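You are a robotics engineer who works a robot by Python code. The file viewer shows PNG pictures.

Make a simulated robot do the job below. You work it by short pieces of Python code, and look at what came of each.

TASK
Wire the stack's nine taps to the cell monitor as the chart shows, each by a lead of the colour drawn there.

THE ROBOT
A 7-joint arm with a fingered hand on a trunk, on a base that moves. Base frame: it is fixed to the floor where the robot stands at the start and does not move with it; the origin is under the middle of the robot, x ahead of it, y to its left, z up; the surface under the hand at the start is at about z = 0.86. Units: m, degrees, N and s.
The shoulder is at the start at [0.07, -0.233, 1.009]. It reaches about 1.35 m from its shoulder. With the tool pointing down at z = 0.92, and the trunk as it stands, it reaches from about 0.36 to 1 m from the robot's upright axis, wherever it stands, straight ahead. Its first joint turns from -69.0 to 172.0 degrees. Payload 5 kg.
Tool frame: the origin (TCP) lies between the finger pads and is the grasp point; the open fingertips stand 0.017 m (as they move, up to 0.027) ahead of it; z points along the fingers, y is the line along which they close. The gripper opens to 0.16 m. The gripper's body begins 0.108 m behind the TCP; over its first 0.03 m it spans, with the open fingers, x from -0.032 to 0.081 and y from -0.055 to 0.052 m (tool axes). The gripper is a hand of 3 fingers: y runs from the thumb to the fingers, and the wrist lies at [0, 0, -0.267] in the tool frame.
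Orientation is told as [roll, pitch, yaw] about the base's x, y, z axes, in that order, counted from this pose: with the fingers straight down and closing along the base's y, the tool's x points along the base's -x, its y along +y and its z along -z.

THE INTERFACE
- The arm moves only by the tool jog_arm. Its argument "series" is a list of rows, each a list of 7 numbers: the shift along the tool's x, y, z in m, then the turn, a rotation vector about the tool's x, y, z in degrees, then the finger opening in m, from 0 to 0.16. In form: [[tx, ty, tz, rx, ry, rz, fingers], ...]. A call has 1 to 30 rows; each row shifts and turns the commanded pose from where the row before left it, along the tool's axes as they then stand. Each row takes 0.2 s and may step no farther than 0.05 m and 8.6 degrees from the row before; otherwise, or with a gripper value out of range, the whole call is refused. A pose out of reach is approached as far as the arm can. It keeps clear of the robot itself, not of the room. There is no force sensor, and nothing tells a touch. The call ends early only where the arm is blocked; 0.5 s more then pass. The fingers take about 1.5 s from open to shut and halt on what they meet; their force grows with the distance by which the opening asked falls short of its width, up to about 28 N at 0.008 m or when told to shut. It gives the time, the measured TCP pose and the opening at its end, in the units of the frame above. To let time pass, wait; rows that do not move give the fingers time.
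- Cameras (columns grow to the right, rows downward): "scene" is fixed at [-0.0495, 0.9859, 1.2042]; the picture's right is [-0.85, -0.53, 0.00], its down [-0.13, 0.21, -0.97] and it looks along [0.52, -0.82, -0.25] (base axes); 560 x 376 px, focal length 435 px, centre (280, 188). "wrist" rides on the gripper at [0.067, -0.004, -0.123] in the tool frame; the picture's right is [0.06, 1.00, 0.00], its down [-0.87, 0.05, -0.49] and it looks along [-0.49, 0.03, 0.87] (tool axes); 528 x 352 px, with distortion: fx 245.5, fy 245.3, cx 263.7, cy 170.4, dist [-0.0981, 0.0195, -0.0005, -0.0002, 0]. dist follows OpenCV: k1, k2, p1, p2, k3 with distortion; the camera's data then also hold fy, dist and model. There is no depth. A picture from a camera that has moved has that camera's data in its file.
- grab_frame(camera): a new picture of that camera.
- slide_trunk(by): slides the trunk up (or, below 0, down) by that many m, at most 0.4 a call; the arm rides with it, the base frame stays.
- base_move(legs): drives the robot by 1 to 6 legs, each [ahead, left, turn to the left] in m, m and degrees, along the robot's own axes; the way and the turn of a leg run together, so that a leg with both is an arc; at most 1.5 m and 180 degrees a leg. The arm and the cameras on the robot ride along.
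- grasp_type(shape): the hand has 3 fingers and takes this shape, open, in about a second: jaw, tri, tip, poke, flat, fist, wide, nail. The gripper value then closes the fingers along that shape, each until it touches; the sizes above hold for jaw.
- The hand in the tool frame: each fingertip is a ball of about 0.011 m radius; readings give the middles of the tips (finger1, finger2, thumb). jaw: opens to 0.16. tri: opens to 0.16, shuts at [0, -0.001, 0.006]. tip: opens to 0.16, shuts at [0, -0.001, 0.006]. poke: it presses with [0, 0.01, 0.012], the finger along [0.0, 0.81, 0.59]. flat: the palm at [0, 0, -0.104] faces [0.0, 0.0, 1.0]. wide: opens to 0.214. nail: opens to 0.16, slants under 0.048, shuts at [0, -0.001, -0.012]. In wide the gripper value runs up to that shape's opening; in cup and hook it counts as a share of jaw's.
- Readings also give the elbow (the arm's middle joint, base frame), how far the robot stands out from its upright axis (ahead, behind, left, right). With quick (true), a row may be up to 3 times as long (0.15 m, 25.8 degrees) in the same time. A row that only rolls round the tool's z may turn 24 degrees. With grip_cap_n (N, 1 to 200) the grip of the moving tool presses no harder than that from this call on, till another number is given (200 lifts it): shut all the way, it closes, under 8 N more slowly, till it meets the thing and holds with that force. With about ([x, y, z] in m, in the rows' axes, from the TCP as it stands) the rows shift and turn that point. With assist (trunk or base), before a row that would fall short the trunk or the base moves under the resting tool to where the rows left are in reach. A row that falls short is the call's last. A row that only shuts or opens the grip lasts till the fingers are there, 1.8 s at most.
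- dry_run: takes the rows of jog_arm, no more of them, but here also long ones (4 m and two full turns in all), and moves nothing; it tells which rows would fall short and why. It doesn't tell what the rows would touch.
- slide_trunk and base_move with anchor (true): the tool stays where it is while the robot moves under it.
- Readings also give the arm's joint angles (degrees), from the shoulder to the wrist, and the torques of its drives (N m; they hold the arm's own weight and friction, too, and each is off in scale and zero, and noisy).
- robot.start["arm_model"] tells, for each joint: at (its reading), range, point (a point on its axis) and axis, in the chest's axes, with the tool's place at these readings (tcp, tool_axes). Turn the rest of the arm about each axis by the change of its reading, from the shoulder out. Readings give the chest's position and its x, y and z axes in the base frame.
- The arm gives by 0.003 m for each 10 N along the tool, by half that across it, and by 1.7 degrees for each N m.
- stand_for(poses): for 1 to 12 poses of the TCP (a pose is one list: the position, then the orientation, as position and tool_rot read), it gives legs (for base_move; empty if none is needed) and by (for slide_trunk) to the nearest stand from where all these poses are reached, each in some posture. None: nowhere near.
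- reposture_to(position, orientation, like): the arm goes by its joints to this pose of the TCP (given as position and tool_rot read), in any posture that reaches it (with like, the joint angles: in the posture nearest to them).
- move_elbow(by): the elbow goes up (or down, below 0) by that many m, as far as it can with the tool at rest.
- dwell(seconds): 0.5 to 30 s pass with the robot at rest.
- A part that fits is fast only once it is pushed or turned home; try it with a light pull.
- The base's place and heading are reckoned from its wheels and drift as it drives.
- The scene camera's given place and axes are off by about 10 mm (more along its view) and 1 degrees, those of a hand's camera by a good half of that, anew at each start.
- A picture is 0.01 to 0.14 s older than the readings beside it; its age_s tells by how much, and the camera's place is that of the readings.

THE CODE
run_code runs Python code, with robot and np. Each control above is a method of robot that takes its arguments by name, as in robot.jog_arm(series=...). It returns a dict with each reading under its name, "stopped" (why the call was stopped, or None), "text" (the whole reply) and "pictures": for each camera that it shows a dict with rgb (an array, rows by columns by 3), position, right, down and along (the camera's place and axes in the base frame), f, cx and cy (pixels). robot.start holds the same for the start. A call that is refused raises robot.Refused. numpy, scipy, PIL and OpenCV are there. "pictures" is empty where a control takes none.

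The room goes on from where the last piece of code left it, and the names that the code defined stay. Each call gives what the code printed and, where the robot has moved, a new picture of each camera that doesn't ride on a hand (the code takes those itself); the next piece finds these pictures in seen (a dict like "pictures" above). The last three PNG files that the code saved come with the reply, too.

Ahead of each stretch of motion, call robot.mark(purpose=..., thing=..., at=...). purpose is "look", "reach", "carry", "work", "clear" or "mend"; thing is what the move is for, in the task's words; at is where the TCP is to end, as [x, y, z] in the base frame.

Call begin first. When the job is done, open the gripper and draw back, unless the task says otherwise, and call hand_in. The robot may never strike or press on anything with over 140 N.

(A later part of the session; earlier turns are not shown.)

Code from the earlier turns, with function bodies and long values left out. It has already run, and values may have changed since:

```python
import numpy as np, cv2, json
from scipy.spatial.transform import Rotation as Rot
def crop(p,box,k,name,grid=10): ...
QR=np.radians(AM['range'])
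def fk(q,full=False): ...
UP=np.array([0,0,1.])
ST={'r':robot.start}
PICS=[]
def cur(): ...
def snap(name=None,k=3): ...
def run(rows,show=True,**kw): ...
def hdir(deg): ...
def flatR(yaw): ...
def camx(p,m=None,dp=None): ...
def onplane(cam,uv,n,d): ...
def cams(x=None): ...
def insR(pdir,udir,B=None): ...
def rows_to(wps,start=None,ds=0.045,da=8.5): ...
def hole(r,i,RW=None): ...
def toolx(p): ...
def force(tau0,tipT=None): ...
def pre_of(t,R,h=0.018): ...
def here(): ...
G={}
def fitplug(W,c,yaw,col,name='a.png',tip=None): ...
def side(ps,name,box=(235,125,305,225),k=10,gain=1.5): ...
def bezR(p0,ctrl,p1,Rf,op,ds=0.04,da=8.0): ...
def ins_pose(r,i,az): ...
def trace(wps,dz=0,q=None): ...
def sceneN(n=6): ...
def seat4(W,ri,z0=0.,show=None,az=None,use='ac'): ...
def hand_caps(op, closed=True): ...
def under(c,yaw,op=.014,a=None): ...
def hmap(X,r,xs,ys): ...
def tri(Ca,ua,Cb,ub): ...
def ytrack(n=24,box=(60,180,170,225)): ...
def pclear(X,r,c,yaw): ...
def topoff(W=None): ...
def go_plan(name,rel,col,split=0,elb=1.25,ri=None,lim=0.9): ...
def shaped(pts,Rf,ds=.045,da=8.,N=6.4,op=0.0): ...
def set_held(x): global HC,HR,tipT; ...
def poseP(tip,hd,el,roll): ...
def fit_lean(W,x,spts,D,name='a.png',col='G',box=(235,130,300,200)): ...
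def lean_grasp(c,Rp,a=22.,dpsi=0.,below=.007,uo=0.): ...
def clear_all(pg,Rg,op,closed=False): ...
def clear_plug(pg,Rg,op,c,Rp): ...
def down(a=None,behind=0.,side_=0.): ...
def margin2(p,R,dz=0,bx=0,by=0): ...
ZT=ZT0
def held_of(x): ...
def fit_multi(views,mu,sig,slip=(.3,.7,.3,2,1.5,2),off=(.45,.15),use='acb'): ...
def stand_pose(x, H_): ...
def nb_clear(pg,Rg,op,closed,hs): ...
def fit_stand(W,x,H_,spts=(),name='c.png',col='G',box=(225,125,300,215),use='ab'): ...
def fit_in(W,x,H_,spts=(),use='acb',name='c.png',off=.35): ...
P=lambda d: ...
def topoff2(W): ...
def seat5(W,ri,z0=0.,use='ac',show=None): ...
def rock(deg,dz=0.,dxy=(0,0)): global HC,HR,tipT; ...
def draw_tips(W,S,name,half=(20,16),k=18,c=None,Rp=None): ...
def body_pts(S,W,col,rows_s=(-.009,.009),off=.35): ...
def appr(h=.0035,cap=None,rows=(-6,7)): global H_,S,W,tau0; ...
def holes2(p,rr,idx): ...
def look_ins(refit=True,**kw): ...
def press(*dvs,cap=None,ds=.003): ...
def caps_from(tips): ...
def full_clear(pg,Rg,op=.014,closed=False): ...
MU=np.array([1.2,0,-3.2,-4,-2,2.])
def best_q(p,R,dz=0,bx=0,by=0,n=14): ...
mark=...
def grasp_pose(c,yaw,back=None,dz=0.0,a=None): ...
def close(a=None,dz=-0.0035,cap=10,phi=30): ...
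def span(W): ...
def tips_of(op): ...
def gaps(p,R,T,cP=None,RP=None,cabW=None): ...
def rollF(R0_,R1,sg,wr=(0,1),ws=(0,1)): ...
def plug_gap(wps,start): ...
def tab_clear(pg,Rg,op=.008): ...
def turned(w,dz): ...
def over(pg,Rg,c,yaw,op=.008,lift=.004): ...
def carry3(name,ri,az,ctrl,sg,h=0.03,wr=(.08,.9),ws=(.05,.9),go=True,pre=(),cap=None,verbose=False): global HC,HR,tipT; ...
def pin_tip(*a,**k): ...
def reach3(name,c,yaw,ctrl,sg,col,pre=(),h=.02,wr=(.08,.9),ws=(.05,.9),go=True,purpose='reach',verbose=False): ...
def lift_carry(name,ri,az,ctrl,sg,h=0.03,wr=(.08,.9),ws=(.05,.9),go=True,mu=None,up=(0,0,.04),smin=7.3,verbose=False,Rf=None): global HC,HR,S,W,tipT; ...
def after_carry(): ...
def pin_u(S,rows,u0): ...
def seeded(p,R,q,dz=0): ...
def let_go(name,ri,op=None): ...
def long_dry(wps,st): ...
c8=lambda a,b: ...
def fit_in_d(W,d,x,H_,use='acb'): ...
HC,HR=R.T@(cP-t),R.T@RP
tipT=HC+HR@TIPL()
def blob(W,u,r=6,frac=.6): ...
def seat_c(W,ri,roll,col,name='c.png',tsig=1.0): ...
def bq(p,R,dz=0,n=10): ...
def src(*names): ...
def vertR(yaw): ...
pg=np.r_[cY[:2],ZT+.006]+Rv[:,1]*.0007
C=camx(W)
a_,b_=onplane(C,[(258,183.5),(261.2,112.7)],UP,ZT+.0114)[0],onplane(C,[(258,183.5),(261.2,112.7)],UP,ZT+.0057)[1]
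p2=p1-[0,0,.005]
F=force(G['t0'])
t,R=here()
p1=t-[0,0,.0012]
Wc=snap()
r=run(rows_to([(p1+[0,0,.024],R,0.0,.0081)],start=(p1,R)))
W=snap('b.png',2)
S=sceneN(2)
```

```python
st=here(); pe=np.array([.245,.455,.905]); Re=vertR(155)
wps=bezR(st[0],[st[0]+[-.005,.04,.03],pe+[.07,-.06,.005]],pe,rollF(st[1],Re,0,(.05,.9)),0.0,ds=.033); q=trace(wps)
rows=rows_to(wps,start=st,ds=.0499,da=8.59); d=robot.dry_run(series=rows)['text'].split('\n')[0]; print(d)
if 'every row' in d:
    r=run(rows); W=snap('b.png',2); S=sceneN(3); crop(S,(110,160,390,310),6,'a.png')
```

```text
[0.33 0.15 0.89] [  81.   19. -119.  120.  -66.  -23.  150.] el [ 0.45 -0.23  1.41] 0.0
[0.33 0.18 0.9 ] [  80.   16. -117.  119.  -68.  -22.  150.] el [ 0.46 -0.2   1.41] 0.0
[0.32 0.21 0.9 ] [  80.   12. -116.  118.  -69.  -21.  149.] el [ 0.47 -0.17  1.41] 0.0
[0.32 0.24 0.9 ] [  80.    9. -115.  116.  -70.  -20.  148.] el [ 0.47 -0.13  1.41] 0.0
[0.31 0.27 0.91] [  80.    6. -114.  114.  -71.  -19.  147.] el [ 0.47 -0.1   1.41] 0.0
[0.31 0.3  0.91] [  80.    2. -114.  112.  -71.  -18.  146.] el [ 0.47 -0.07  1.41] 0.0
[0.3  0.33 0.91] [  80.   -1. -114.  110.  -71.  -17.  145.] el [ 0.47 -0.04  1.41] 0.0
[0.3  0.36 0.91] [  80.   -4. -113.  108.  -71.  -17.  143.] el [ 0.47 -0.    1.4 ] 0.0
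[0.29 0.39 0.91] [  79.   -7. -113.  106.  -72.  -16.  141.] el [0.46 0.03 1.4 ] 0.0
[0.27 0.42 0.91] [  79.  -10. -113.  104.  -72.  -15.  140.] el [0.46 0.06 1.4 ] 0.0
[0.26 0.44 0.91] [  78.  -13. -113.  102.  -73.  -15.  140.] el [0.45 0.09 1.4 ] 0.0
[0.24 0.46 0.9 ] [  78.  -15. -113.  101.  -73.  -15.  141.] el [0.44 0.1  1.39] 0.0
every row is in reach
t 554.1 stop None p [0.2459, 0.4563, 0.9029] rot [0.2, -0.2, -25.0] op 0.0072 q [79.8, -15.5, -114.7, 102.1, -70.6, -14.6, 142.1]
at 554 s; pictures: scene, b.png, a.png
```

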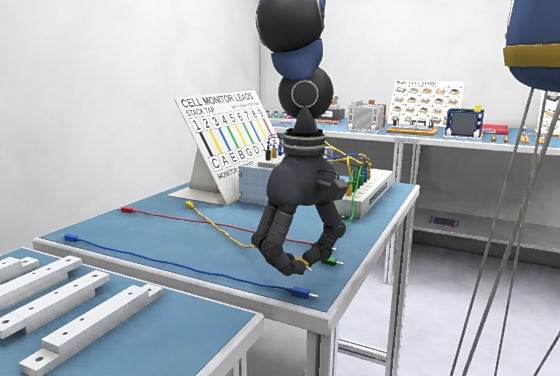

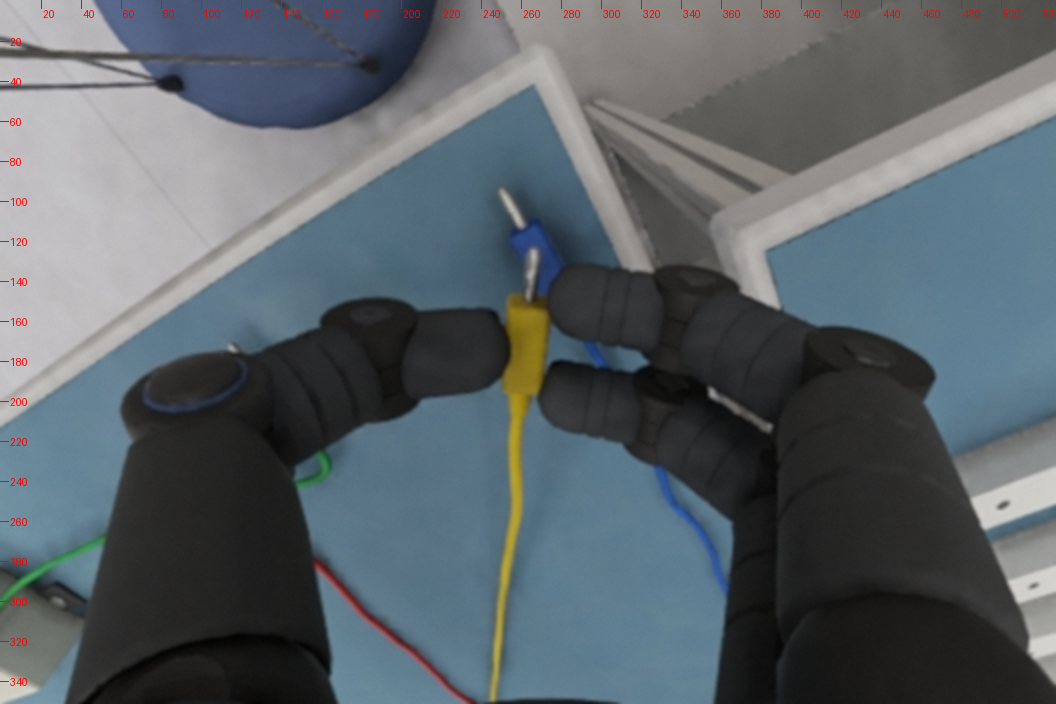

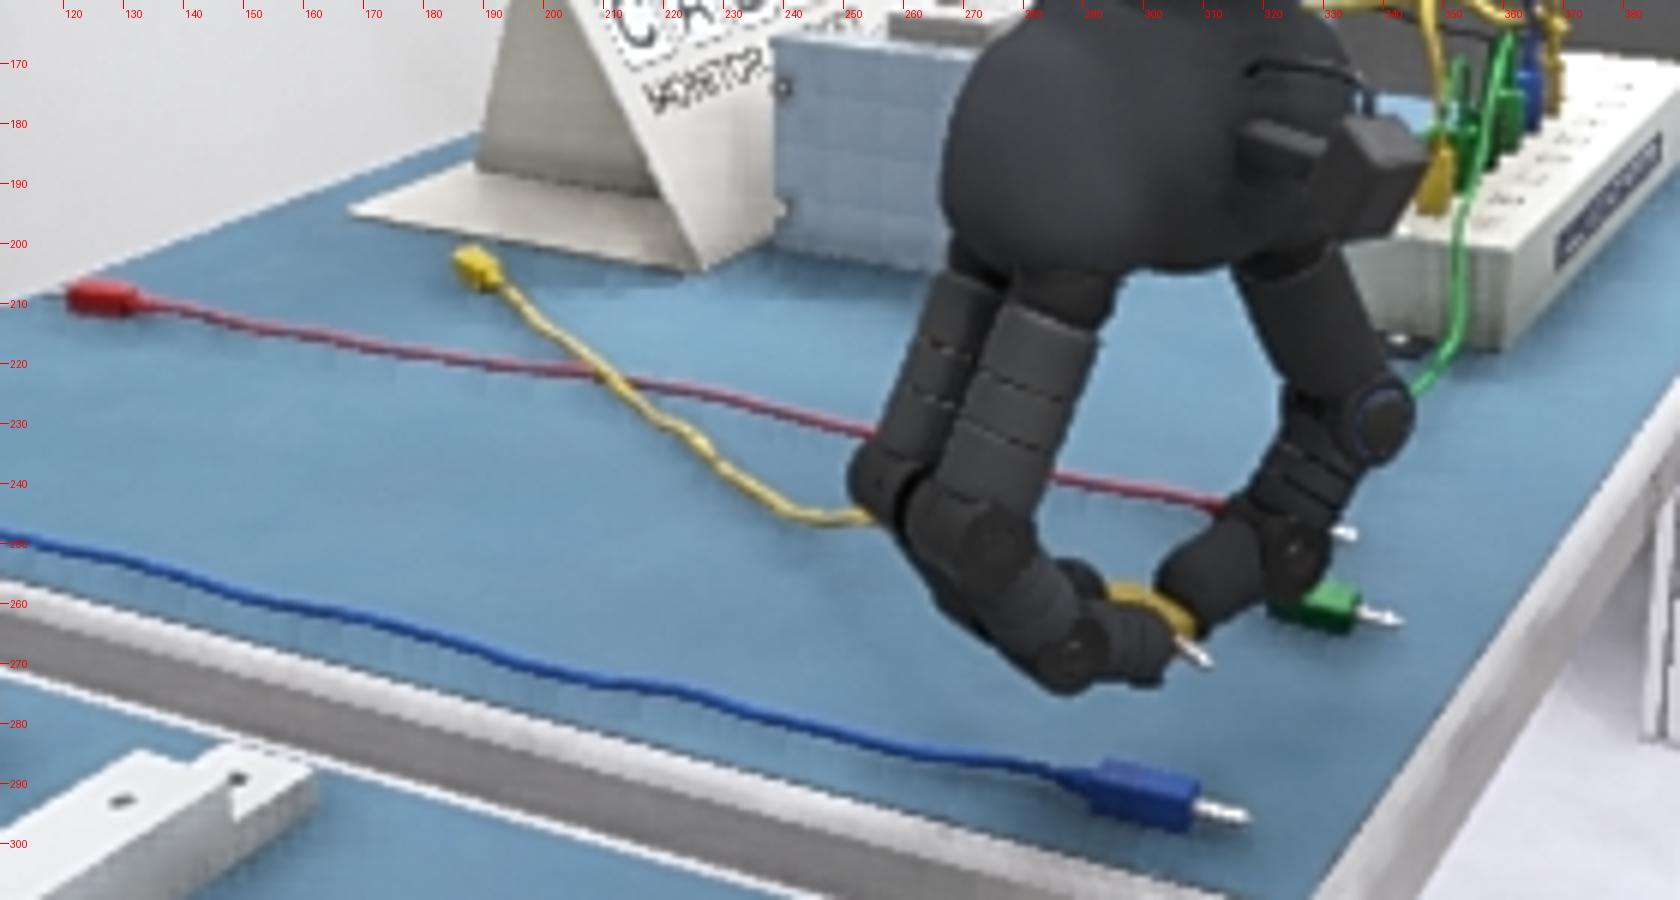

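```python
crop(S,(172,190,208,218),24,'a.png',grid=5)
pts=onplane(cams(),[(189,204),(193,207),(200,214),(210,222),(220,229),(230,237),(240,244)],UP,ZT+.003); print(pts.round(3)); print(onplane(cams(),[(189,204)],UP,ZT+.0057))
```

```text
[[0.701 0.226 0.864]
 [0.675 0.239 0.864]
 [0.624 0.269 0.864]
 [0.568 0.297 0.864]
 [0.521 0.319 0.864]
 [0.474 0.343 0.864]
 [0.435 0.36  0.864]]
[0.6947 0.2324 0.8663]
at 554 s; pictures: a.png
```

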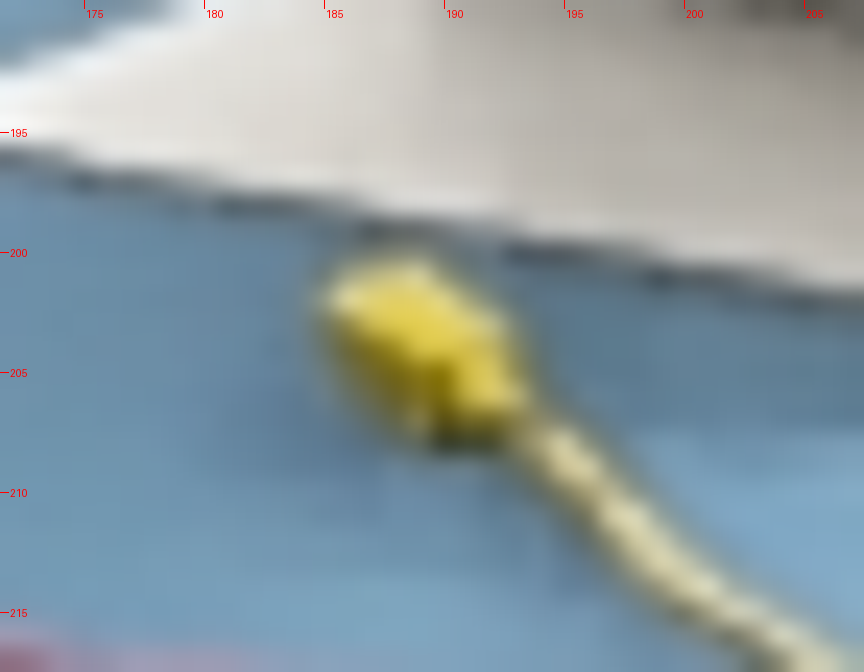

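```python
Wp=[p for p in PICS if abs(p['tcp'][0][2]-.919)<.0005 and abs(p['tcp'][0][0]-.3397)<.0005][-1]
print(onplane(camx(Wp),[(250,55),(270,25),(285,0)],UP,ZT+.004).round(3))
st=here(); Re=vertR(184); pe=np.array([.248,.187,ZT+.002]); pf=np.array([.226,.508,.912])
w1=bezR(st[0],[],pf,lambda w:st[1],0.0,ds=.03)
w2=bezR(pf,[pf+[.04,-.07,.15],pe+[0,.05,.2],pe+[0,0,.05]],pe+[0,0,.012],rollF(st[1],Re,0,(.1,.85)),0.0,ds=.035)+[(pe,Re,0.0,.007)]
trace(w1+w2); rows=rows_to(w1+w2,start=st,ds=.0499,da=8.59); d=robot.dry_run(series=rows)['text'].split('\n')[0]; print(len(rows),d)
```

```text
[[0.294 0.177 0.865]
 [0.291 0.2   0.865]
 [0.288 0.217 0.865]]
[0.24 0.47 0.91] [  79.  -16. -114.  101.  -72.  -14.  142.] el [0.44 0.12 1.4 ] 0.0
[0.23 0.49 0.91] [  78.  -19. -113.   98.  -73.  -14.  142.] el [0.43 0.14 1.4 ] 0.0
[0.23 0.51 0.91] [  78.  -20. -112.   97.  -74.  -14.  142.] el [0.42 0.15 1.39] 0.0
[0.23 0.5  0.93] [  79.  -19. -111.   99.  -75.  -13.  143.] el [0.43 0.14 1.4 ] 0.0
[0.24 0.48 0.95] [  81.  -17. -110.  102.  -75.  -12.  144.] el [0.44 0.13 1.43] 0.0
[0.24 0.46 0.98] [  84.  -15. -109.  106.  -75.  -10.  142.] el [0.45 0.11 1.45] 0.0
[0.25 0.43 1.  ] [  87.  -13. -109.  111.  -74.   -9.  141.] el [0.46 0.08 1.48] 0.0
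[0.25 0.4  1.01] [  90.  -10. -110.  115.  -72.   -9.  139.] el [0.47 0.06 1.5 ] 0.0
[0.25 0.37 1.02] [  91.   -8. -111.  119.  -71.   -9.  137.] el [0.47 0.03 1.52] 0.0
[0.25 0.33 1.02] [  92.   -5. -112.  122.  -70.  -10.  134.] el [0.48 0.01 1.53] 0.0
[0.25 0.3  1.01] [  92.   -2. -114.  125.  -68.  -12.  130.] el [ 0.48 -0.02  1.53] 0.0
[0.25 0.27 0.99] [  92.    0. -116.  127.  -67.  -14.  126.] el [ 0.48 -0.05  1.52] 0.0
[0.25 0.24 0.98] [  90.    3. -119.  128.  -66.  -17.  122.] el [ 0.48 -0.07  1.51] 0.0
[0.25 0.22 0.95] [  88.    5. -121.  128.  -66.  -20.  116.] el [ 0.48 -0.09  1.48] 0.0
[0.25 0.2  0.92] [  86.    7. -123.  127.  -65.  -23.  112.] el [ 0.48 -0.11  1.46] 0.0
[0.25 0.19 0.89] [  82.    9. -124.  125.  -65.  -26.  108.] el [ 0.47 -0.13  1.42] 0.0
[0.25 0.19 0.87] [  80.   10. -123.  124.  -65.  -27.  106.] el [ 0.47 -0.14  1.4 ] 0.0
[0.25 0.19 0.86] [  78.   11. -123.  123.  -65.  -28.  105.] el [ 0.46 -0.15  1.39] 0.0
19 every row is in reach
at 554 s; pictures: scene
```

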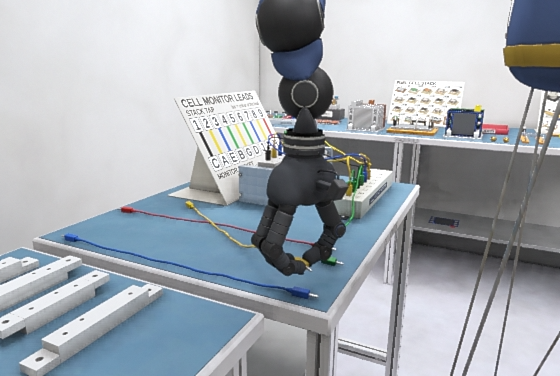

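```python
r=run(rows); W=snap('b.png',2); S=sceneN(3); crop(S,(110,160,390,310),6,'a.png')
```

```text
t 558.9 stop None p [0.2489, 0.1855, 0.8644] rot [0.1, 0.4, 4.0] op 0.0071 q [80.2, 9.3, -125.2, 122.8, -62.9, -27.4, 105.7]
at 559 s; pictures: scene, b.png, a.png
```

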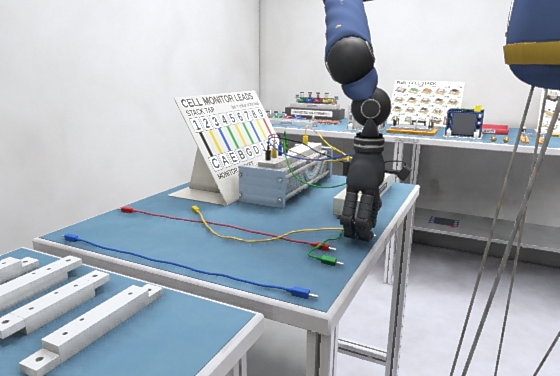

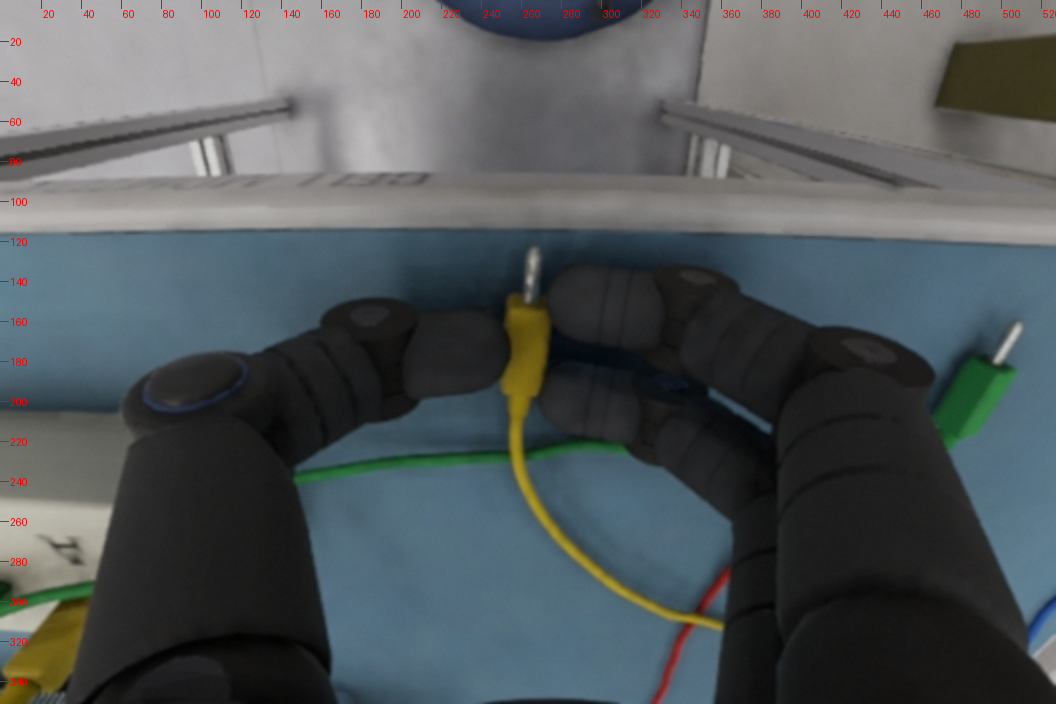

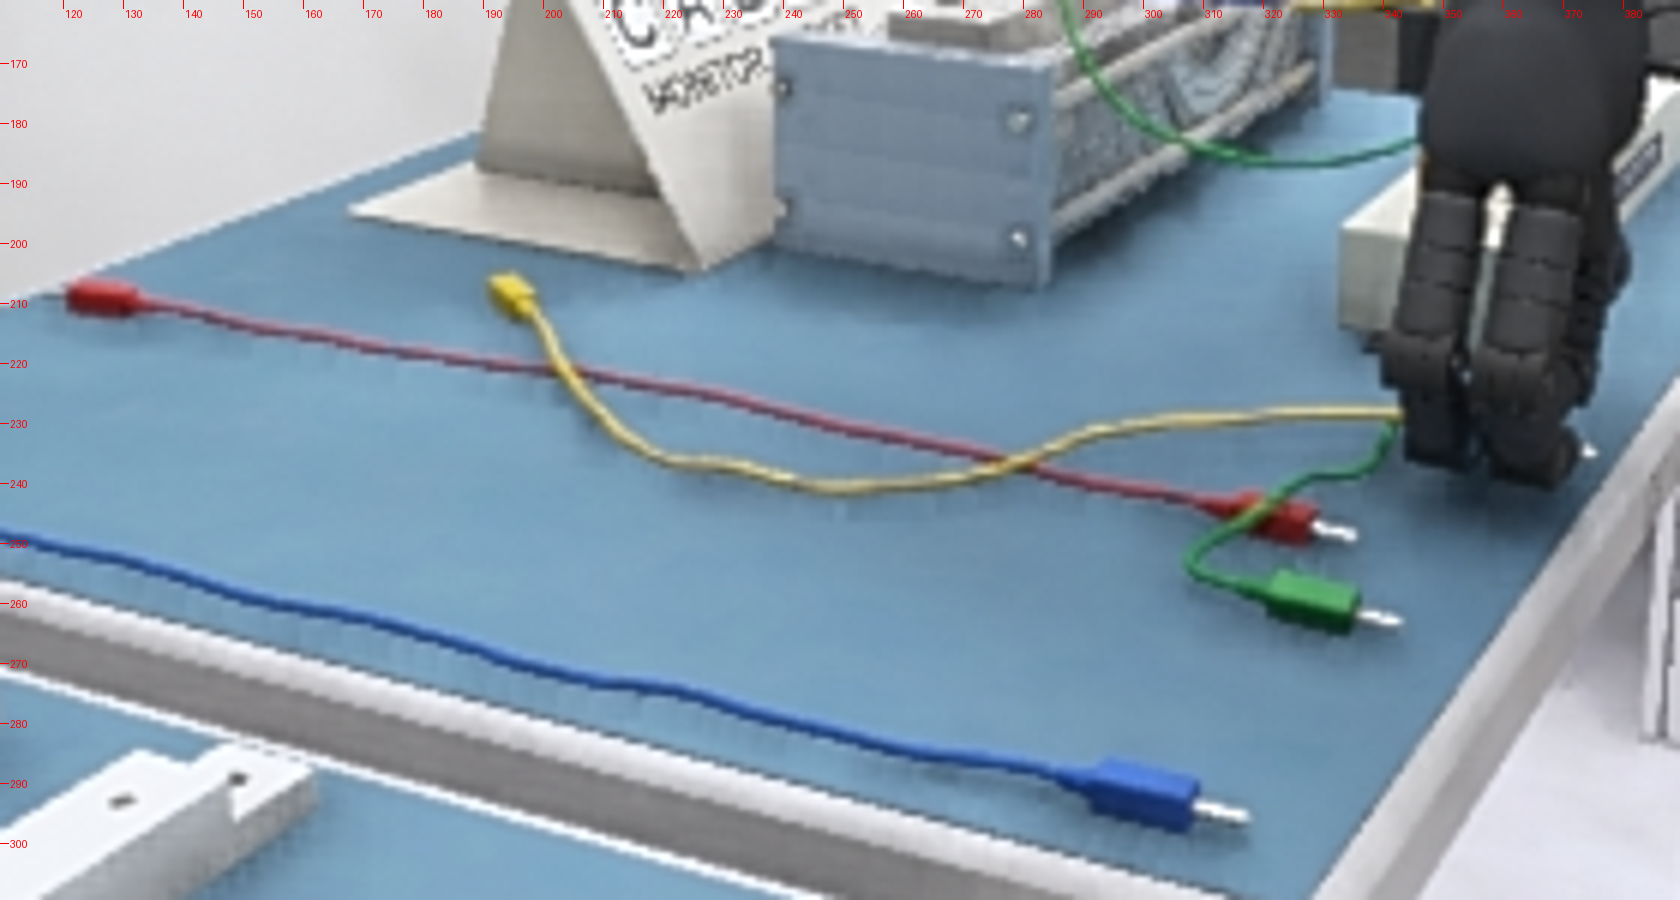

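```python
t,R=here(); mark('clear','near plug of the second yellow lead',t+[0,0,.1])
p1=t-[0,0,.002]
r=run(rows_to([(p1,R,0.0),(p1,R,.024),(p1+[0,0,.02],R,.024,.02),(p1+[.02,.01,.06],R,.024,.048),(p1+[.05,.02,.09],R,.024,.048)],start=(t,R)),grip_cap_n=200)
W=snap('b.png',2); S=sceneN(3); crop(S,(178,194,214,222),24,'a.png',grid=5)
cF=onplane(cams(),[(194.6,208.5)],UP,ZT+.0057); print(cF)
G['dyaw']=0
for yaw in(-22,-30,-38):
    pg,Rg=grasp_pose(cF,yaw); print(yaw,full_clear(pg,Rg),[bq(pg,Rg,dz) for dz in(0,-.1,-.19)])
```

```text
t 561.5 stop None p [0.2991, 0.2028, 0.9553] rot [0.1, 0.4, 4.0] op 0.0223 q [89.0, 10.0, -119.0, 125.2, -66.0, -17.1, 107.5]
[0.658  0.2512 0.8663]
-22 {'stack': 72, 'mon': 227, 'chart': 33, 'plugs': 122} [(16, [50, 5, -88, 80, -68, -99, -132]), (10, [49, 10, -80, 93, -47, -105, -162]), (6, [67, 12, -105, 101, 30, -109, 143])]
-30 {'stack': 80, 'mon': 247, 'chart': 39, 'plugs': 128} [(12, [50, 6, -89, 80, -37, -103, -158]), (4, [46, 7, -76, 89, -45, -111, -163]), (0, [66, 9, -103, 97, 28, -115, 147])]
-38 {'stack': 88, 'mon': 258, 'chart': 44, 'plugs': 134} [(7, [47, 3, -84, 75, -35, -108, -159]), None, None]
at 561 s; pictures: scene, b.png, a.png
```

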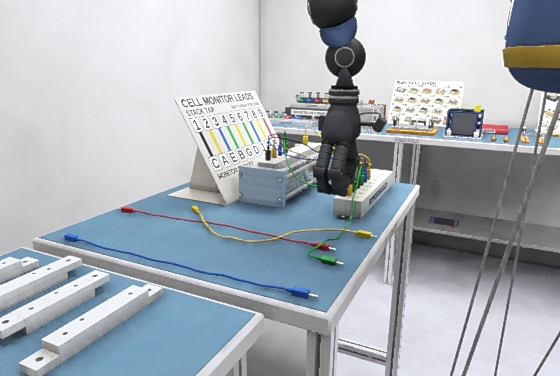

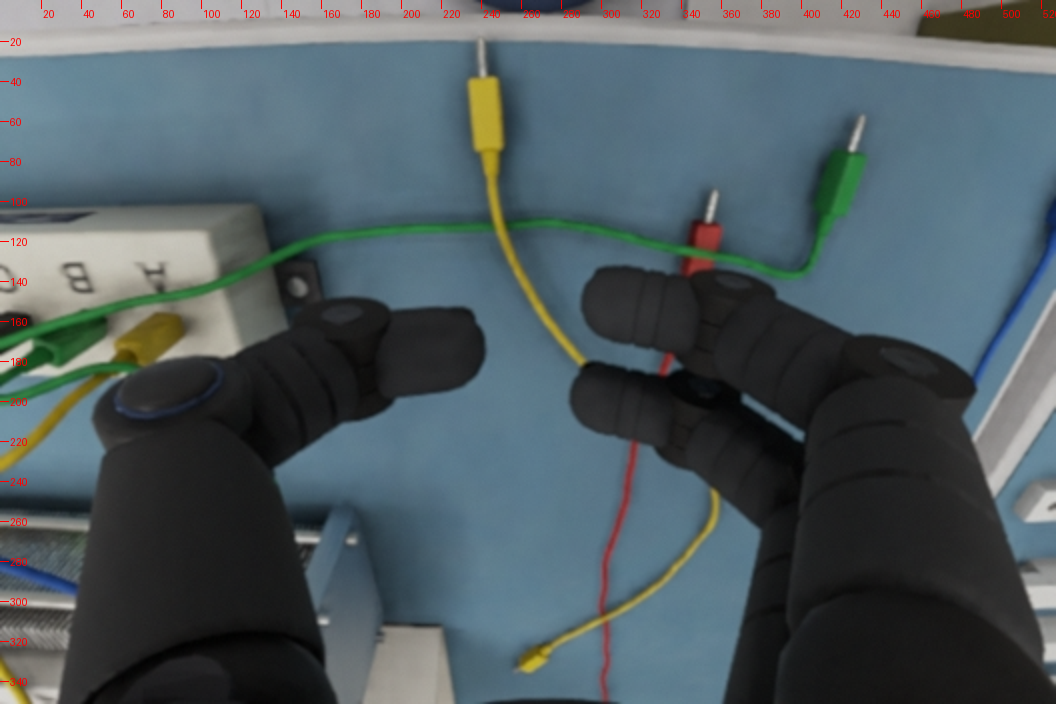

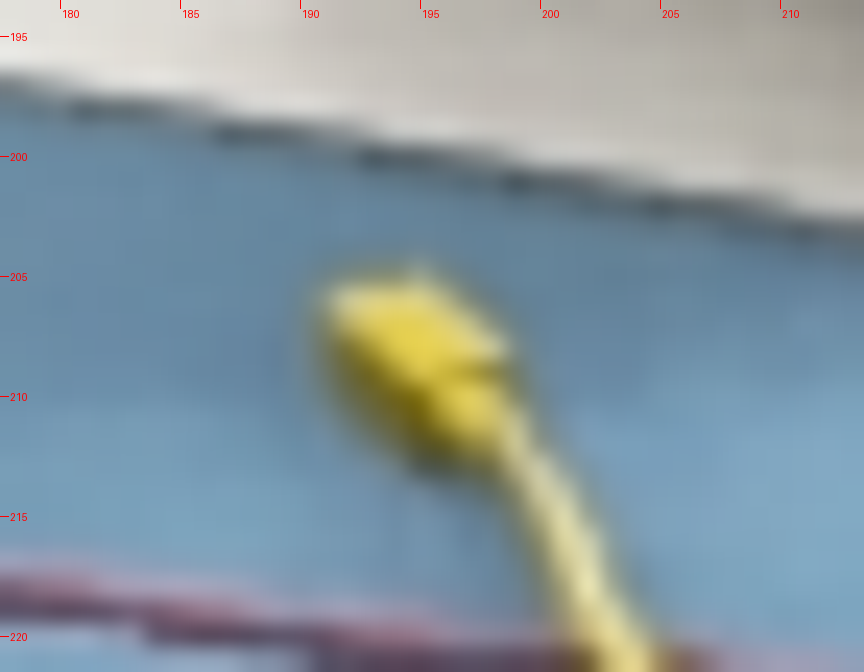

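```python
crop(W,(245,305,305,350),16,'a.png',grid=5)
C=camx(W); P_=onplane(C,[(257.2,334.8),(261,332.5),(270.5,326.3),(276,323.2),(300,309),(330,291)],UP,ZT+.0057); print(P_.round(3)); d=P_[0]-P_[3]; print(np.degrees(np.arctan2(d[1],d[0])))
G['col']='Y'; a_,b_=onplane(C,[(243.5,74),(240,19)],UP,ZT+.0057); d=b_-a_; d/=np.linalg.norm(d); fitplug(W,b_-d*.0295,np.degrees(np.arctan2(d[1],d[0])),'Y','c.png'); Y1n=(G['c'].copy(),G['yaw'])
print(np.degrees(QR).round())
```

```text
[[0.674 0.241 0.866]
 [0.665 0.246 0.866]
 [0.643 0.259 0.866]
 [0.632 0.267 0.866]
 [0.587 0.297 0.866]
 [0.537 0.331 0.866]]
-31.927166303928878
plug [0.2468 0.1792 0.8663] -169.2 57 rms 0.19 tip None
[[ -66.  170.]
 [ -23.  147.]
 [-147.  147.]
 [   2.  144.]
 [ -84.   84.]
 [-115.  115.]
 [-172.  172.]]
at 561 s; pictures: a.png, c.png
```

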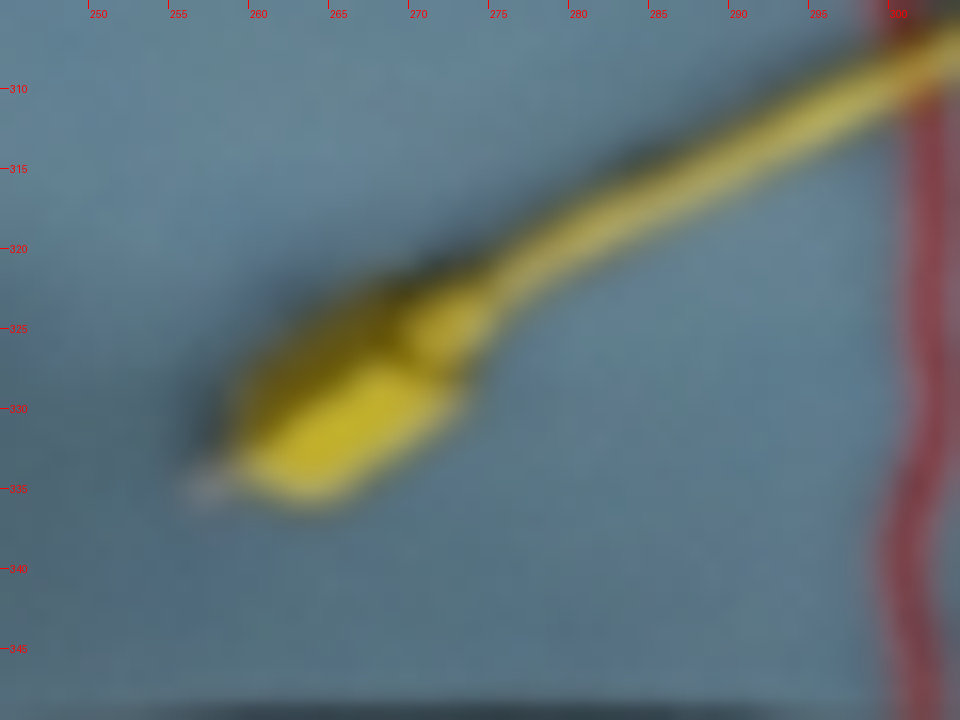

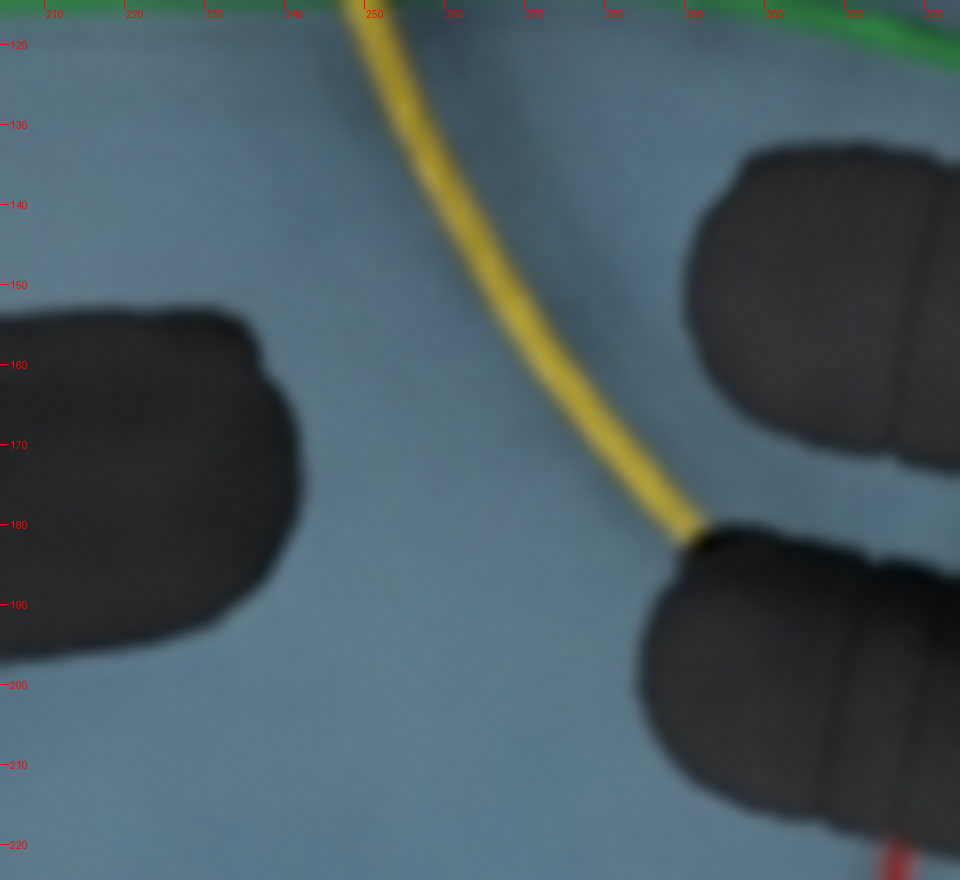

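```python
cF=np.array([.6545,.252,ZT+.0057]); yF=-31
pg,Rg=grasp_pose(cF,yF); G['hc'],G['hR']=Rg.T@(cF-pg),Rg.T@flatR(yF); set_held(np.array([0,0,-2.5,-4,-1,2.]))
def allq(p,R,dz=0):
    out=[]
    for q in [[95,10,-115,95,-60,55,20],[110,50,-110,110,-60,40,-100],[100,40,-100,90,-30,-20,-140],[60,50,-90,120,-50,10,100],[20,75,-100,130,55,-20,95],[110,30,-100,80,20,-30,-150],[100,20,-80,80,30,-30,150],[60,10,-100,90,20,-100,150],[50,5,-88,80,-50,-99,-140],[80,10,-125,90,50,-100,130]]:
        o=seeded(p,R,q,dz)
        if o[2]<.002 and not any(np.abs(np.array(o[1])-k[1]).max()<8 for k in out): out.append(o); print('  ',o[0],o[1],o[3])
print('grasp'); allq(pg,Rg)
for az in(-55,-70,-83):
    p,R=ins_pose(1,6,az); print('G',az,full_clear(p,R,.004)); allq(p,R)
print(MU)
```

```text
grasp
   7 [45, 2, -78, 75, -66, -108, -137] [ 0.32 -0.06  1.12]
   8 [59, 0, -120, 76, 61, -107, 131] [ 0.4  -0.05  1.21]
   3 [15, -17, -46, 71, 81, -29, 53] [0.09 0.11 1.01]
   11 [49, 5, -88, 80, -36, -104, -158] [ 0.35 -0.09  1.15]
   11 [57, 4, -112, 80, 36, -104, 149] [ 0.39 -0.08  1.2 ]
   9 [46, 3, -81, 77, -56, -106, -144] [ 0.33 -0.07  1.13]
   10 [58, 2, -117, 78, 51, -105, 138] [ 0.39 -0.06  1.21]
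G -55 {'stack': 49, 'mon': -4, 'chart': 211, 'plugs': 17}
   18 [92, 59, -129, 108, -49, 22, -111] [ 0.24 -0.54  1.5 ]
   27 [82, 61, -115, 107, -57, 19, -113] [ 0.21 -0.55  1.46]
G -70 {'stack': 70, 'mon': -4, 'chart': 235, 'plugs': 21}
   20 [90, 65, -127, 111, -44, 17, -99] [ 0.19 -0.57  1.49]
   33 [79, 67, -112, 111, -51, 15, -101] [ 0.16 -0.58  1.45]
   30 [73, 68, -104, 110, -54, 15, -102] [ 0.15 -0.58  1.43]
G -83 {'stack': 93, 'mon': -4, 'chart': 256, 'plugs': 24}
   22 [87, 69, -125, 114, -40, 12, -89] [ 0.14 -0.59  1.48]
   30 [76, 71, -111, 114, -45, 11, -91] [ 0.12 -0.6   1.45]
   30 [70, 72, -103, 114, -48, 10, -92] [ 0.11 -0.6   1.44]
[ 1.2  0.  -3.2 -4.  -2.   2. ]
at 561 s; pictures: none, as the robot has not moved
```

```python
G['back']=.007; G['dyaw']=0; G['notip']=False; print(G['dzo'])
ctrl=lambda a,b:[a+[.05,.03,.10],a+[.17,.12,.16],b+[-.10,.07,.16]]
reach3('far plug of the second yellow lead',cF,yF,ctrl,-1,'Y',go=False,verbose=True,wr=(0,.85),ws=(.3,.95))
```

```text
0.0025
{'stack': (0.092, 'f2P'), 'mon': (0.107, 'th'), 'chart': (0.053, 'f2D'), 'table': (0.02, 'thP')} ik 0.0522 [  82.  -23. -146.   72.  -84.  -33.  -64.]
plug gap (0.106, 0) at grasp {'stack': 82, 'mon': 248, 'chart': 41, 'plugs': 128}
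26 would fall short: row 24, 25 (row 24: joint 2, 5 at its end (1 is at the shoulder); short by 0.007 m and 3.0 degrees; another posture of the arm reaches the last pose; with assist the robot looks for a place from which the rows are in reach)
[0.3  0.21 0.96] [  89.   10. -118.  125.  -66.  -16.  103.] el [ 0.48 -0.14  1.49] 0.0
[0.31 0.21 0.98] [  91.   10. -118.  125.  -66.  -14.   95.] el [ 0.48 -0.14  1.51] 0.0
[0.32 0.22 0.99] [  93.   10. -117.  124.  -66.  -12.   87.] el [ 0.48 -0.14  1.53] 0.0
[0.33 0.23 1.01] [  94.    9. -116.  123.  -66.  -10.   78.] el [ 0.48 -0.13  1.54] 0.0
[0.35 0.23 1.02] [  96.    9. -116.  122.  -66.   -8.   69.] el [ 0.48 -0.13  1.55] 0.0
[0.36 0.24 1.03] [  97.    8. -115.  121.  -65.   -6.   61.] el [ 0.48 -0.13  1.57] 0.0
[0.37 0.25 1.04] [  98.    8. -115.  119.  -65.   -4.   51.] el [ 0.48 -0.12  1.58] 0.0
[0.39 0.26 1.05] [  99.    7. -115.  117.  -65.   -2.   42.] el [ 0.48 -0.12  1.59] 0.0
[0.4  0.27 1.05] [ 100.    5. -115.  116.  -66.   -2.   36.] el [ 0.48 -0.09  1.6 ] 0.0
[0.42 0.28 1.06] [ 102.    3. -116.  115.  -67.   -3.   29.] el [ 0.48 -0.07  1.62] 0.0
[0.43 0.28 1.06] [ 103.    0. -117.  113.  -67.   -4.   23.] el [ 0.47 -0.05  1.63] 0.0
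[0.45 0.29 1.06] [ 104.   -2. -118.  111.  -68.   -5.   16.] el [ 0.47 -0.02  1.64] 0.0
[0.46 0.3  1.06] [ 105.   -5. -120.  110.  -69.   -5.    9.] el [0.47 0.   1.64] 0.0
[0.48 0.3  1.06] [ 105.   -7. -121.  107.  -70.   -6.    2.] el [0.46 0.03 1.64] 0.0
[0.5  0.31 1.05] [ 105.  -10. -123.  105.  -71.   -8.   -4.] el [0.46 0.05 1.64] 0.0
[0.51 0.31 1.04] [ 105.  -12. -124.  103.  -72.   -9.  -11.] el [0.45 0.07 1.63] 0.0
[0.53 0.31 1.04] [ 104.  -14. -126.  101.  -73.  -11.  -18.] el [0.45 0.09 1.63] 0.0
[0.54 0.31 1.03] [ 103.  -16. -128.   99.  -74.  -13.  -25.] el [0.45 0.1  1.61] 0.0
[0.55 0.31 1.01] [ 101.  -17. -129.   97.  -76.  -15.  -32.] el [0.45 0.12 1.6 ] 0.0
[0.57 0.31 1.  ] [  99.  -19. -131.   94.  -78.  -17.  -39.] el [0.44 0.13 1.58] 0.0
[0.58 0.3  0.99] [  97.  -20. -133.   92.  -79.  -20.  -46.] el [0.44 0.14 1.56] 0.0
[0.59 0.3  0.98] [  95.  -21. -134.   89.  -81.  -22.  -53.] el [0.44 0.15 1.54] 0.0
[0.6  0.3  0.96] [  93.  -22. -136.   86.  -84.  -25.  -59.] el [0.43 0.16 1.51] 0.0
[0.61 0.29 0.94] [  89.  -23. -140.   82.  -84.  -28.  -63.] el [0.43 0.16 1.48] 0.0192
[0.63 0.28 0.91] [  84.  -23. -146.   75.  -84.  -31.  -61.] el [0.43 0.16 1.43] 0.0524
[0.64 0.27 0.9 ] [  82.  -23. -146.   72.  -84.  -33.  -64.] el [0.42 0.16 1.41] 0.0365
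at 561 s; pictures: scene
```

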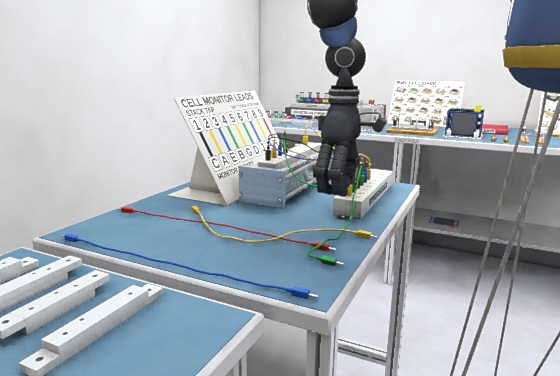

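```python
def jsim(q0,q1,op=.014,n=16):
    r=ST['r']; Cc=np.array(r['chest position']); A=np.array(r['chest axes']).T
    for s in np.linspace(0,1,n):
        q=np.radians(np.array(q0)*(1-s)+np.array(q1)*s); t,R,P,_=fk(q,True); t=Cc+A@t; R=A@R; print(round(s,2),t.round(2),R[:,2].round(2),full_clear(t,R,op),(Cc+A@P[3]).round(2))
ph=pre_of(pg,Rg,.07); o=seeded(ph,Rg,[50,5,-88,80,-45,-104,-150]); print(o)
jsim(ST['r']['joint angles'],o[1])
Ri=insR(HR[:,0],hdir(-55)); pS=hole(1,6)+[0,0,.03]-Ri@tipT; print(pS,Ri[:,2])
a=pg+[0,0,.035]
wps=bezR(a,[a+[-.05,.02,.17],np.array([.36,.16,1.22]),np.array([.25,-.1,1.16]),pS+[-.005,0,.09]],pS,rollF(Rg,Ri,0,(.05,.85),(.0,.8)),0.0,da=8.3)
q=trace(wps,q=np.radians(seeded(a,Rg,o[1])[1]))
```

```text
(1, [43, 2, -75, 84, -52, -114, -155], np.float64(0.0), array([ 0.31, -0.06,  1.11]))
0.0 [0.3  0.2  0.96] [-0.  0. -1.] {'stack': 182, 'mon': 103, 'chart': 314, 'plugs': 103} [ 0.48 -0.14  1.49]
0.07 [0.32 0.25 0.95] [ 0.08  0.1  -0.99] {'stack': 163, 'mon': 134, 'chart': 296, 'plugs': 135} [ 0.48 -0.14  1.46]
0.13 [0.35 0.3  0.95] [ 0.16  0.18 -0.97] {'stack': 166, 'mon': 170, 'chart': 276, 'plugs': 183} [ 0.48 -0.13  1.43]
0.2 [0.38 0.34 0.95] [ 0.24  0.25 -0.94] {'stack': 186, 'mon': 209, 'chart': 265, 'plugs': 209} [ 0.47 -0.12  1.4 ]
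0.27 [0.41 0.38 0.96] [ 0.33  0.3  -0.89] {'stack': 216, 'mon': 221, 'chart': 263, 'plugs': 224} [ 0.47 -0.12  1.38]
0.33 [0.44 0.41 0.96] [ 0.42  0.33 -0.85] {'stack': 216, 'mon': 236, 'chart': 269, 'plugs': 245} [ 0.46 -0.11  1.35]
0.4 [0.47 0.43 0.97] [ 0.5   0.34 -0.8 ] {'stack': 217, 'mon': 256, 'chart': 276, 'plugs': 260} [ 0.45 -0.11  1.32]
0.47 [0.5  0.44 0.98] [ 0.59  0.32 -0.75] {'stack': 224, 'mon': 278, 'chart': 268, 'plugs': 258} [ 0.44 -0.1   1.3 ]
0.53 [0.53 0.44 0.98] [ 0.66  0.28 -0.7 ] {'stack': 234, 'mon': 300, 'chart': 256, 'plugs': 259} [ 0.43 -0.1   1.27]
0.6 [0.56 0.44 0.99] [ 0.72  0.21 -0.66] {'stack': 243, 'mon': 320, 'chart': 247, 'plugs': 262} [ 0.42 -0.09  1.25]
0.67 [0.58 0.43 0.99] [ 0.77  0.13 -0.62] {'stack': 243, 'mon': 324, 'chart': 224, 'plugs': 267} [ 0.4  -0.08  1.22]
0.73 [0.6  0.41 0.98] [ 0.81  0.03 -0.59] {'stack': 220, 'mon': 321, 'chart': 195, 'plugs': 255} [ 0.39 -0.08  1.2 ]
0.8 [0.61 0.39 0.98] [ 0.82 -0.08 -0.56] {'stack': 196, 'mon': 314, 'chart': 168, 'plugs': 231} [ 0.37 -0.07  1.17]
0.87 [0.62 0.36 0.97] [ 0.82 -0.2  -0.54] {'stack': 172, 'mon': 298, 'chart': 142, 'plugs': 208} [ 0.35 -0.07  1.15]
0.93 [0.63 0.33 0.96] [ 0.8  -0.32 -0.51] {'stack': 148, 'mon': 282, 'chart': 116, 'plugs': 185} [ 0.33 -0.06  1.13]
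1.0 [0.62 0.3  0.94] [ 0.75 -0.45 -0.49] {'stack': 122, 'mon': 265, 'chart': 90, 'plugs': 159} [ 0.31 -0.06  1.11]
[ 0.3766 -0.165   0.9723] [-0.3271  0.4177 -0.8476]
[0.64 0.26 0.93] [  43.    5.  -72.   84.  -57. -110. -152.] el [ 0.31 -0.09  1.11] 0.0
[0.63 0.26 0.96] [  37.    5.  -61.   91.  -57. -112. -160.] el [ 0.28 -0.09  1.08] 0.0
[0.61 0.26 1.  ] [  31.    3.  -51.   98.  -57. -114. -169.] el [ 0.23 -0.08  1.05] 0.0
[0.58 0.25 1.02] [  23.   -3.  -38.  104.  -62. -115. -172.] el [ 0.17 -0.02  1.01] 0.0261
[0.56 0.23 1.05] [  15.  -15.  -23.  109.  -72. -115. -172.] el [0.1  0.08 1.01] 0.0826
[0.53 0.22 1.07] [  11.  -23.  -11.  114.  -75. -115. -172.] el [0.06 0.15 1.02] 0.1256
[0.51 0.2  1.09] [   9.  -23.   -4.  120.  -69. -115. -172.] el [0.04 0.15 1.01] 0.169
[0.48 0.17 1.11] [   8.  -23.    1.  126.  -62. -115. -172.] el [0.03 0.14 1.01] 0.238
[0.45 0.15 1.12] [   8.  -23.    6.  132.  -51. -115. -172.] el [0.03 0.14 1.01] 0.3196
[0.43 0.12 1.13] [   9.  -23.   12.  137.  -36. -115. -172.] el [0.04 0.14 1.01] 0.4138
[0.41 0.09 1.14] [  13.  -23.   19.  140.  -15. -115. -172.] el [0.08 0.13 1.02] 0.5347
[0.39 0.06 1.14] [  22.  -23.   32.  142.   12. -115. -172.] el [0.15 0.13 1.04] 0.7136
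[0.37 0.03 1.14] [  33.  -23.   61.  139.   38. -115. -172.] el [0.23 0.11 1.09] 0.9477
[ 0.35 -0.01  1.13] [  3. -13.  48. 144. -31. -83. -34.] el [-0.03  0.02  0.97] 0.8233
[ 0.34 -0.04  1.12] [  25.  -23.   19.  139.  -30. -115.   92.] el [0.18 0.13 1.06] 0.447
[ 0.34 -0.08  1.1 ] [  34.  -19.   33.  142.  -13. -115.   96.] el [0.25 0.09 1.09] 0.5132
[ 0.34 -0.11  1.08] [  34.  -13.   36.  142.  -12. -115.   94.] el [0.25 0.03 1.07] 0.5466
[ 0.35 -0.14  1.06] [  30.  -12.   37.  137.  -11. -115.   93.] el [0.22 0.02 1.05] 0.4965
[ 0.36 -0.15  1.03] [  25.  -11.   36.  128.   -9. -115.   92.] el [0.18 0.01 1.02] 0.4053
[ 0.37 -0.16  0.99] [  20.  -10.   35.  120.   -6. -115.   91.] el [0.14 0.   1.  ] 0.3258
[ 0.38 -0.17  0.97] [  18.   -9.   33.  117.   -4. -115.   90.] el [ 0.12 -0.    0.99] 0.2932
at 561 s; pictures: none, as the robot has not moved
```

```python
def jposes(q0,q1,n,op=.014):
    r=ST['r']; Cc=np.array(r['chest position']); A=np.array(r['chest axes']).T; out=[]
    for s in np.linspace(0,1,n+1)[1:]:
        t,R,P,_=fk(np.radians(np.array(q0)*(1-s)+np.array(q1)*s),True); out.append((Cc+A@t,A@R,op,.0499))
    return out
def ldry(wps,st=None):
    p,R=st or here(); rows=[]
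    for wp in wps:
        rows.append([*map(float,R.T@(wp[0]-p)),*map(float,Rot.from_matrix(R.T@wp[1]).as_rotvec(degrees=True)),float(wp[2])]); p,R=wp[0],wp[1]
    return robot.dry_run(series=rows)['text'].split('\n')[0]
ph=pre_of(pg,Rg,.02); o=seeded(ph,Rg,[50,5,-88,80,-45,-104,-150]); print(o)
w=jposes(ST['r']['joint angles'],o[1],12)[:-1]+[(ph,Rg,.014),(pg,Rg,.014)]
print(ldry(w))
# self-motion of the grasp pose
r=ST['r']; Cc=np.array(r['chest position']); A=np.array(r['chest axes']).T
rs=np.random.RandomState(0); sol=[]
for k in range(150):
    q=QR[:,0]+rs.rand(7)*(QR[:,1]-QR[:,0]); o=seeded(pg,Rg,np.degrees(q))
    if o[2]<.001 and not any(np.abs(np.array(o[1])-s[1]).max()<10 for s in sol): sol.append(o)
for s in sorted(sol,key=lambda s:s[3][1]): print(s[0],s[1],s[3])
```

```text
(7, [45, 3, -80, 79, -53, -108, -148], np.float64(0.0), array([ 0.33, -0.07,  1.13]))
would fall short: row 12, 13 (row 12: joint 2, 5 at its end (1 is at the shoulder); short by 0.022 m and 11.0 degrees; another posture of the arm reaches the last pose; with assist the robot looks for a place from which the rows are in reach)
9 [55, 6, -106, 82, 17, -103, 163] [ 0.38 -0.1   1.19]
5 [50, 6, -92, 81, -24, -103, -167] [ 0.35 -0.1   1.16]
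11 [49, 5, -88, 80, -36, -104, -158] [ 0.35 -0.09  1.15]
12 [56, 5, -109, 81, 27, -103, 156] [ 0.38 -0.09  1.19]
10 [48, 5, -85, 79, -47, -105, -151] [ 0.34 -0.08  1.14]
10 [58, 3, -115, 79, 45, -105, 142] [ 0.39 -0.07  1.2 ]
7 [45, 2, -78, 75, -65, -108, -137] [ 0.32 -0.06  1.12]
9 [59, 1, -119, 77, 59, -106, 133] [ 0.4  -0.05  1.21]
2 [16, -16, -47, 71, 82, -30, 54] [0.09 0.11 1.01]
1 [11, -22, -36, 73, 74, -20, 49] [0.05 0.16 1.02]
at 561 s; pictures: scene
```

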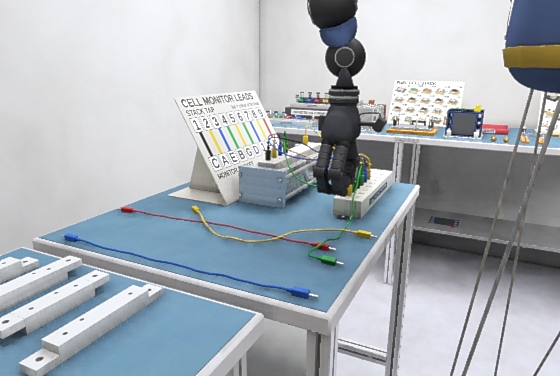

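```python
for c in ([.66,.275],[.68,.28],[.63,.27]):
  for yaw in (-10,0,10,20):
    p_,R_=grasp_pose(np.array(c),yaw); fc=full_clear(p_,R_)
    o=[]
    for dz in (0,-.1,-.19):
        b=max([seeded(p_,R_,q,dz) for q in ([80,-10,-125,85,-75,-50,-80],[70,0,-110,90,-70,-70,-110],[90,-15,-140,90,-70,-30,-70])],key=lambda o:o[0]-o[2]*1e3); o.append((b[0],b[1],b[2]))
    print(c,yaw,fc['chart'],fc['stack'],o)
```

```text
[0.66, 0.275] -10 42 85 [(15, [65, 3, -110, 83, -69, -84, -118], np.float64(0.0)), (14, [55, 10, -85, 94, -70, -96, -142], np.float64(0.0)), (11, [46, 9, -67, 101, -69, -104, -160], np.float64(0.0))]
[0.66, 0.275] 0 33 79 [(19, [77, 1, -128, 91, -49, -75, -125], np.float64(0.0)), (15, [76, 7, -113, 98, -69, -79, -120], np.float64(0.0)), (7, [98, -7, -131, 104, -77, -58, -87], np.float64(0.0))]
[0.66, 0.275] 10 26 74 [(3, [85, -3, -144, 95, -26, -70, -134], np.float64(0.0)), (13, [90, 3, -134, 104, -38, -70, -132], np.float64(0.0)), (25, [91, 9, -122, 109, -53, -70, -130], np.float64(0.0))]
[0.66, 0.275] 20 21 51 [(0, [85, 4, -147, 97, 12, -64, -172], np.float64(0.021)), (0, [96, 2, -147, 106, -4, -65, -155], np.float64(0.0041)), (6, [103, 5, -141, 113, -17, -64, -147], np.float64(0.0))]
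[0.68, 0.28] -10 42 92 [(18, [68, 1, -114, 81, -66, -80, -119], np.float64(0.0)), (13, [58, 8, -88, 91, -71, -93, -138], np.float64(0.0)), (14, [49, 9, -69, 98, -70, -101, -158], np.float64(0.0))]
[0.68, 0.28] 0 35 87 [(17, [78, 0, -130, 88, -46, -72, -127], np.float64(0.0)), (21, [79, 5, -117, 96, -63, -75, -123], np.float64(0.0)), (10, [97, -5, -130, 102, -74, -59, -93], np.float64(0.0))]
[0.68, 0.28] 10 30 80 [(3, [85, -3, -144, 93, -23, -67, -137], np.float64(0.0)), (12, [90, 3, -135, 101, -35, -68, -135], np.float64(0.0)), (24, [92, 8, -123, 107, -48, -68, -133], np.float64(0.0))]
[0.68, 0.28] 20 23 46 [(0, [85, 3, -147, 95, 10, -62, -171], np.float64(0.0114)), (0, [96, 2, -147, 104, -5, -63, -155], np.float64(0.0014)), (7, [102, 5, -140, 110, -16, -62, -149], np.float64(0.0))]
[0.63, 0.27] -10 52 83 [(13, [59, 6, -104, 87, -71, -91, -123], np.float64(0.0)), (14, [50, 11, -82, 98, -69, -101, -146], np.float64(0.0)), (8, [43, 10, -65, 105, -68, -107, -163], np.float64(0.0))]
[0.63, 0.27] 0 44 76 [(21, [74, 2, -126, 93, -55, -79, -121], np.float64(0.0)), (11, [67, 11, -103, 101, -73, -86, -126], np.float64(0.0)), (13, [52, 15, -76, 109, -71, -95, -155], np.float64(0.0))]
[0.63, 0.27] 10 35 69 [(3, [85, -3, -144, 98, -30, -73, -130], np.float64(0.0)), (15, [89, 4, -132, 107, -45, -73, -127], np.float64(0.0)), (21, [87, 11, -117, 112, -63, -74, -125], np.float64(0.0))]
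[0.63, 0.27] 20 26 54 [(0, [85, 3, -147, 100, 14, -68, -172], np.float64(0.0478)), (0, [96, 2, -147, 110, -5, -69, -154], np.float64(0.0115)), (6, [103, 4, -141, 116, -20, -67, -143], np.float64(0.0))]
at 561 s; pictures: none, as the robot has not moved
```

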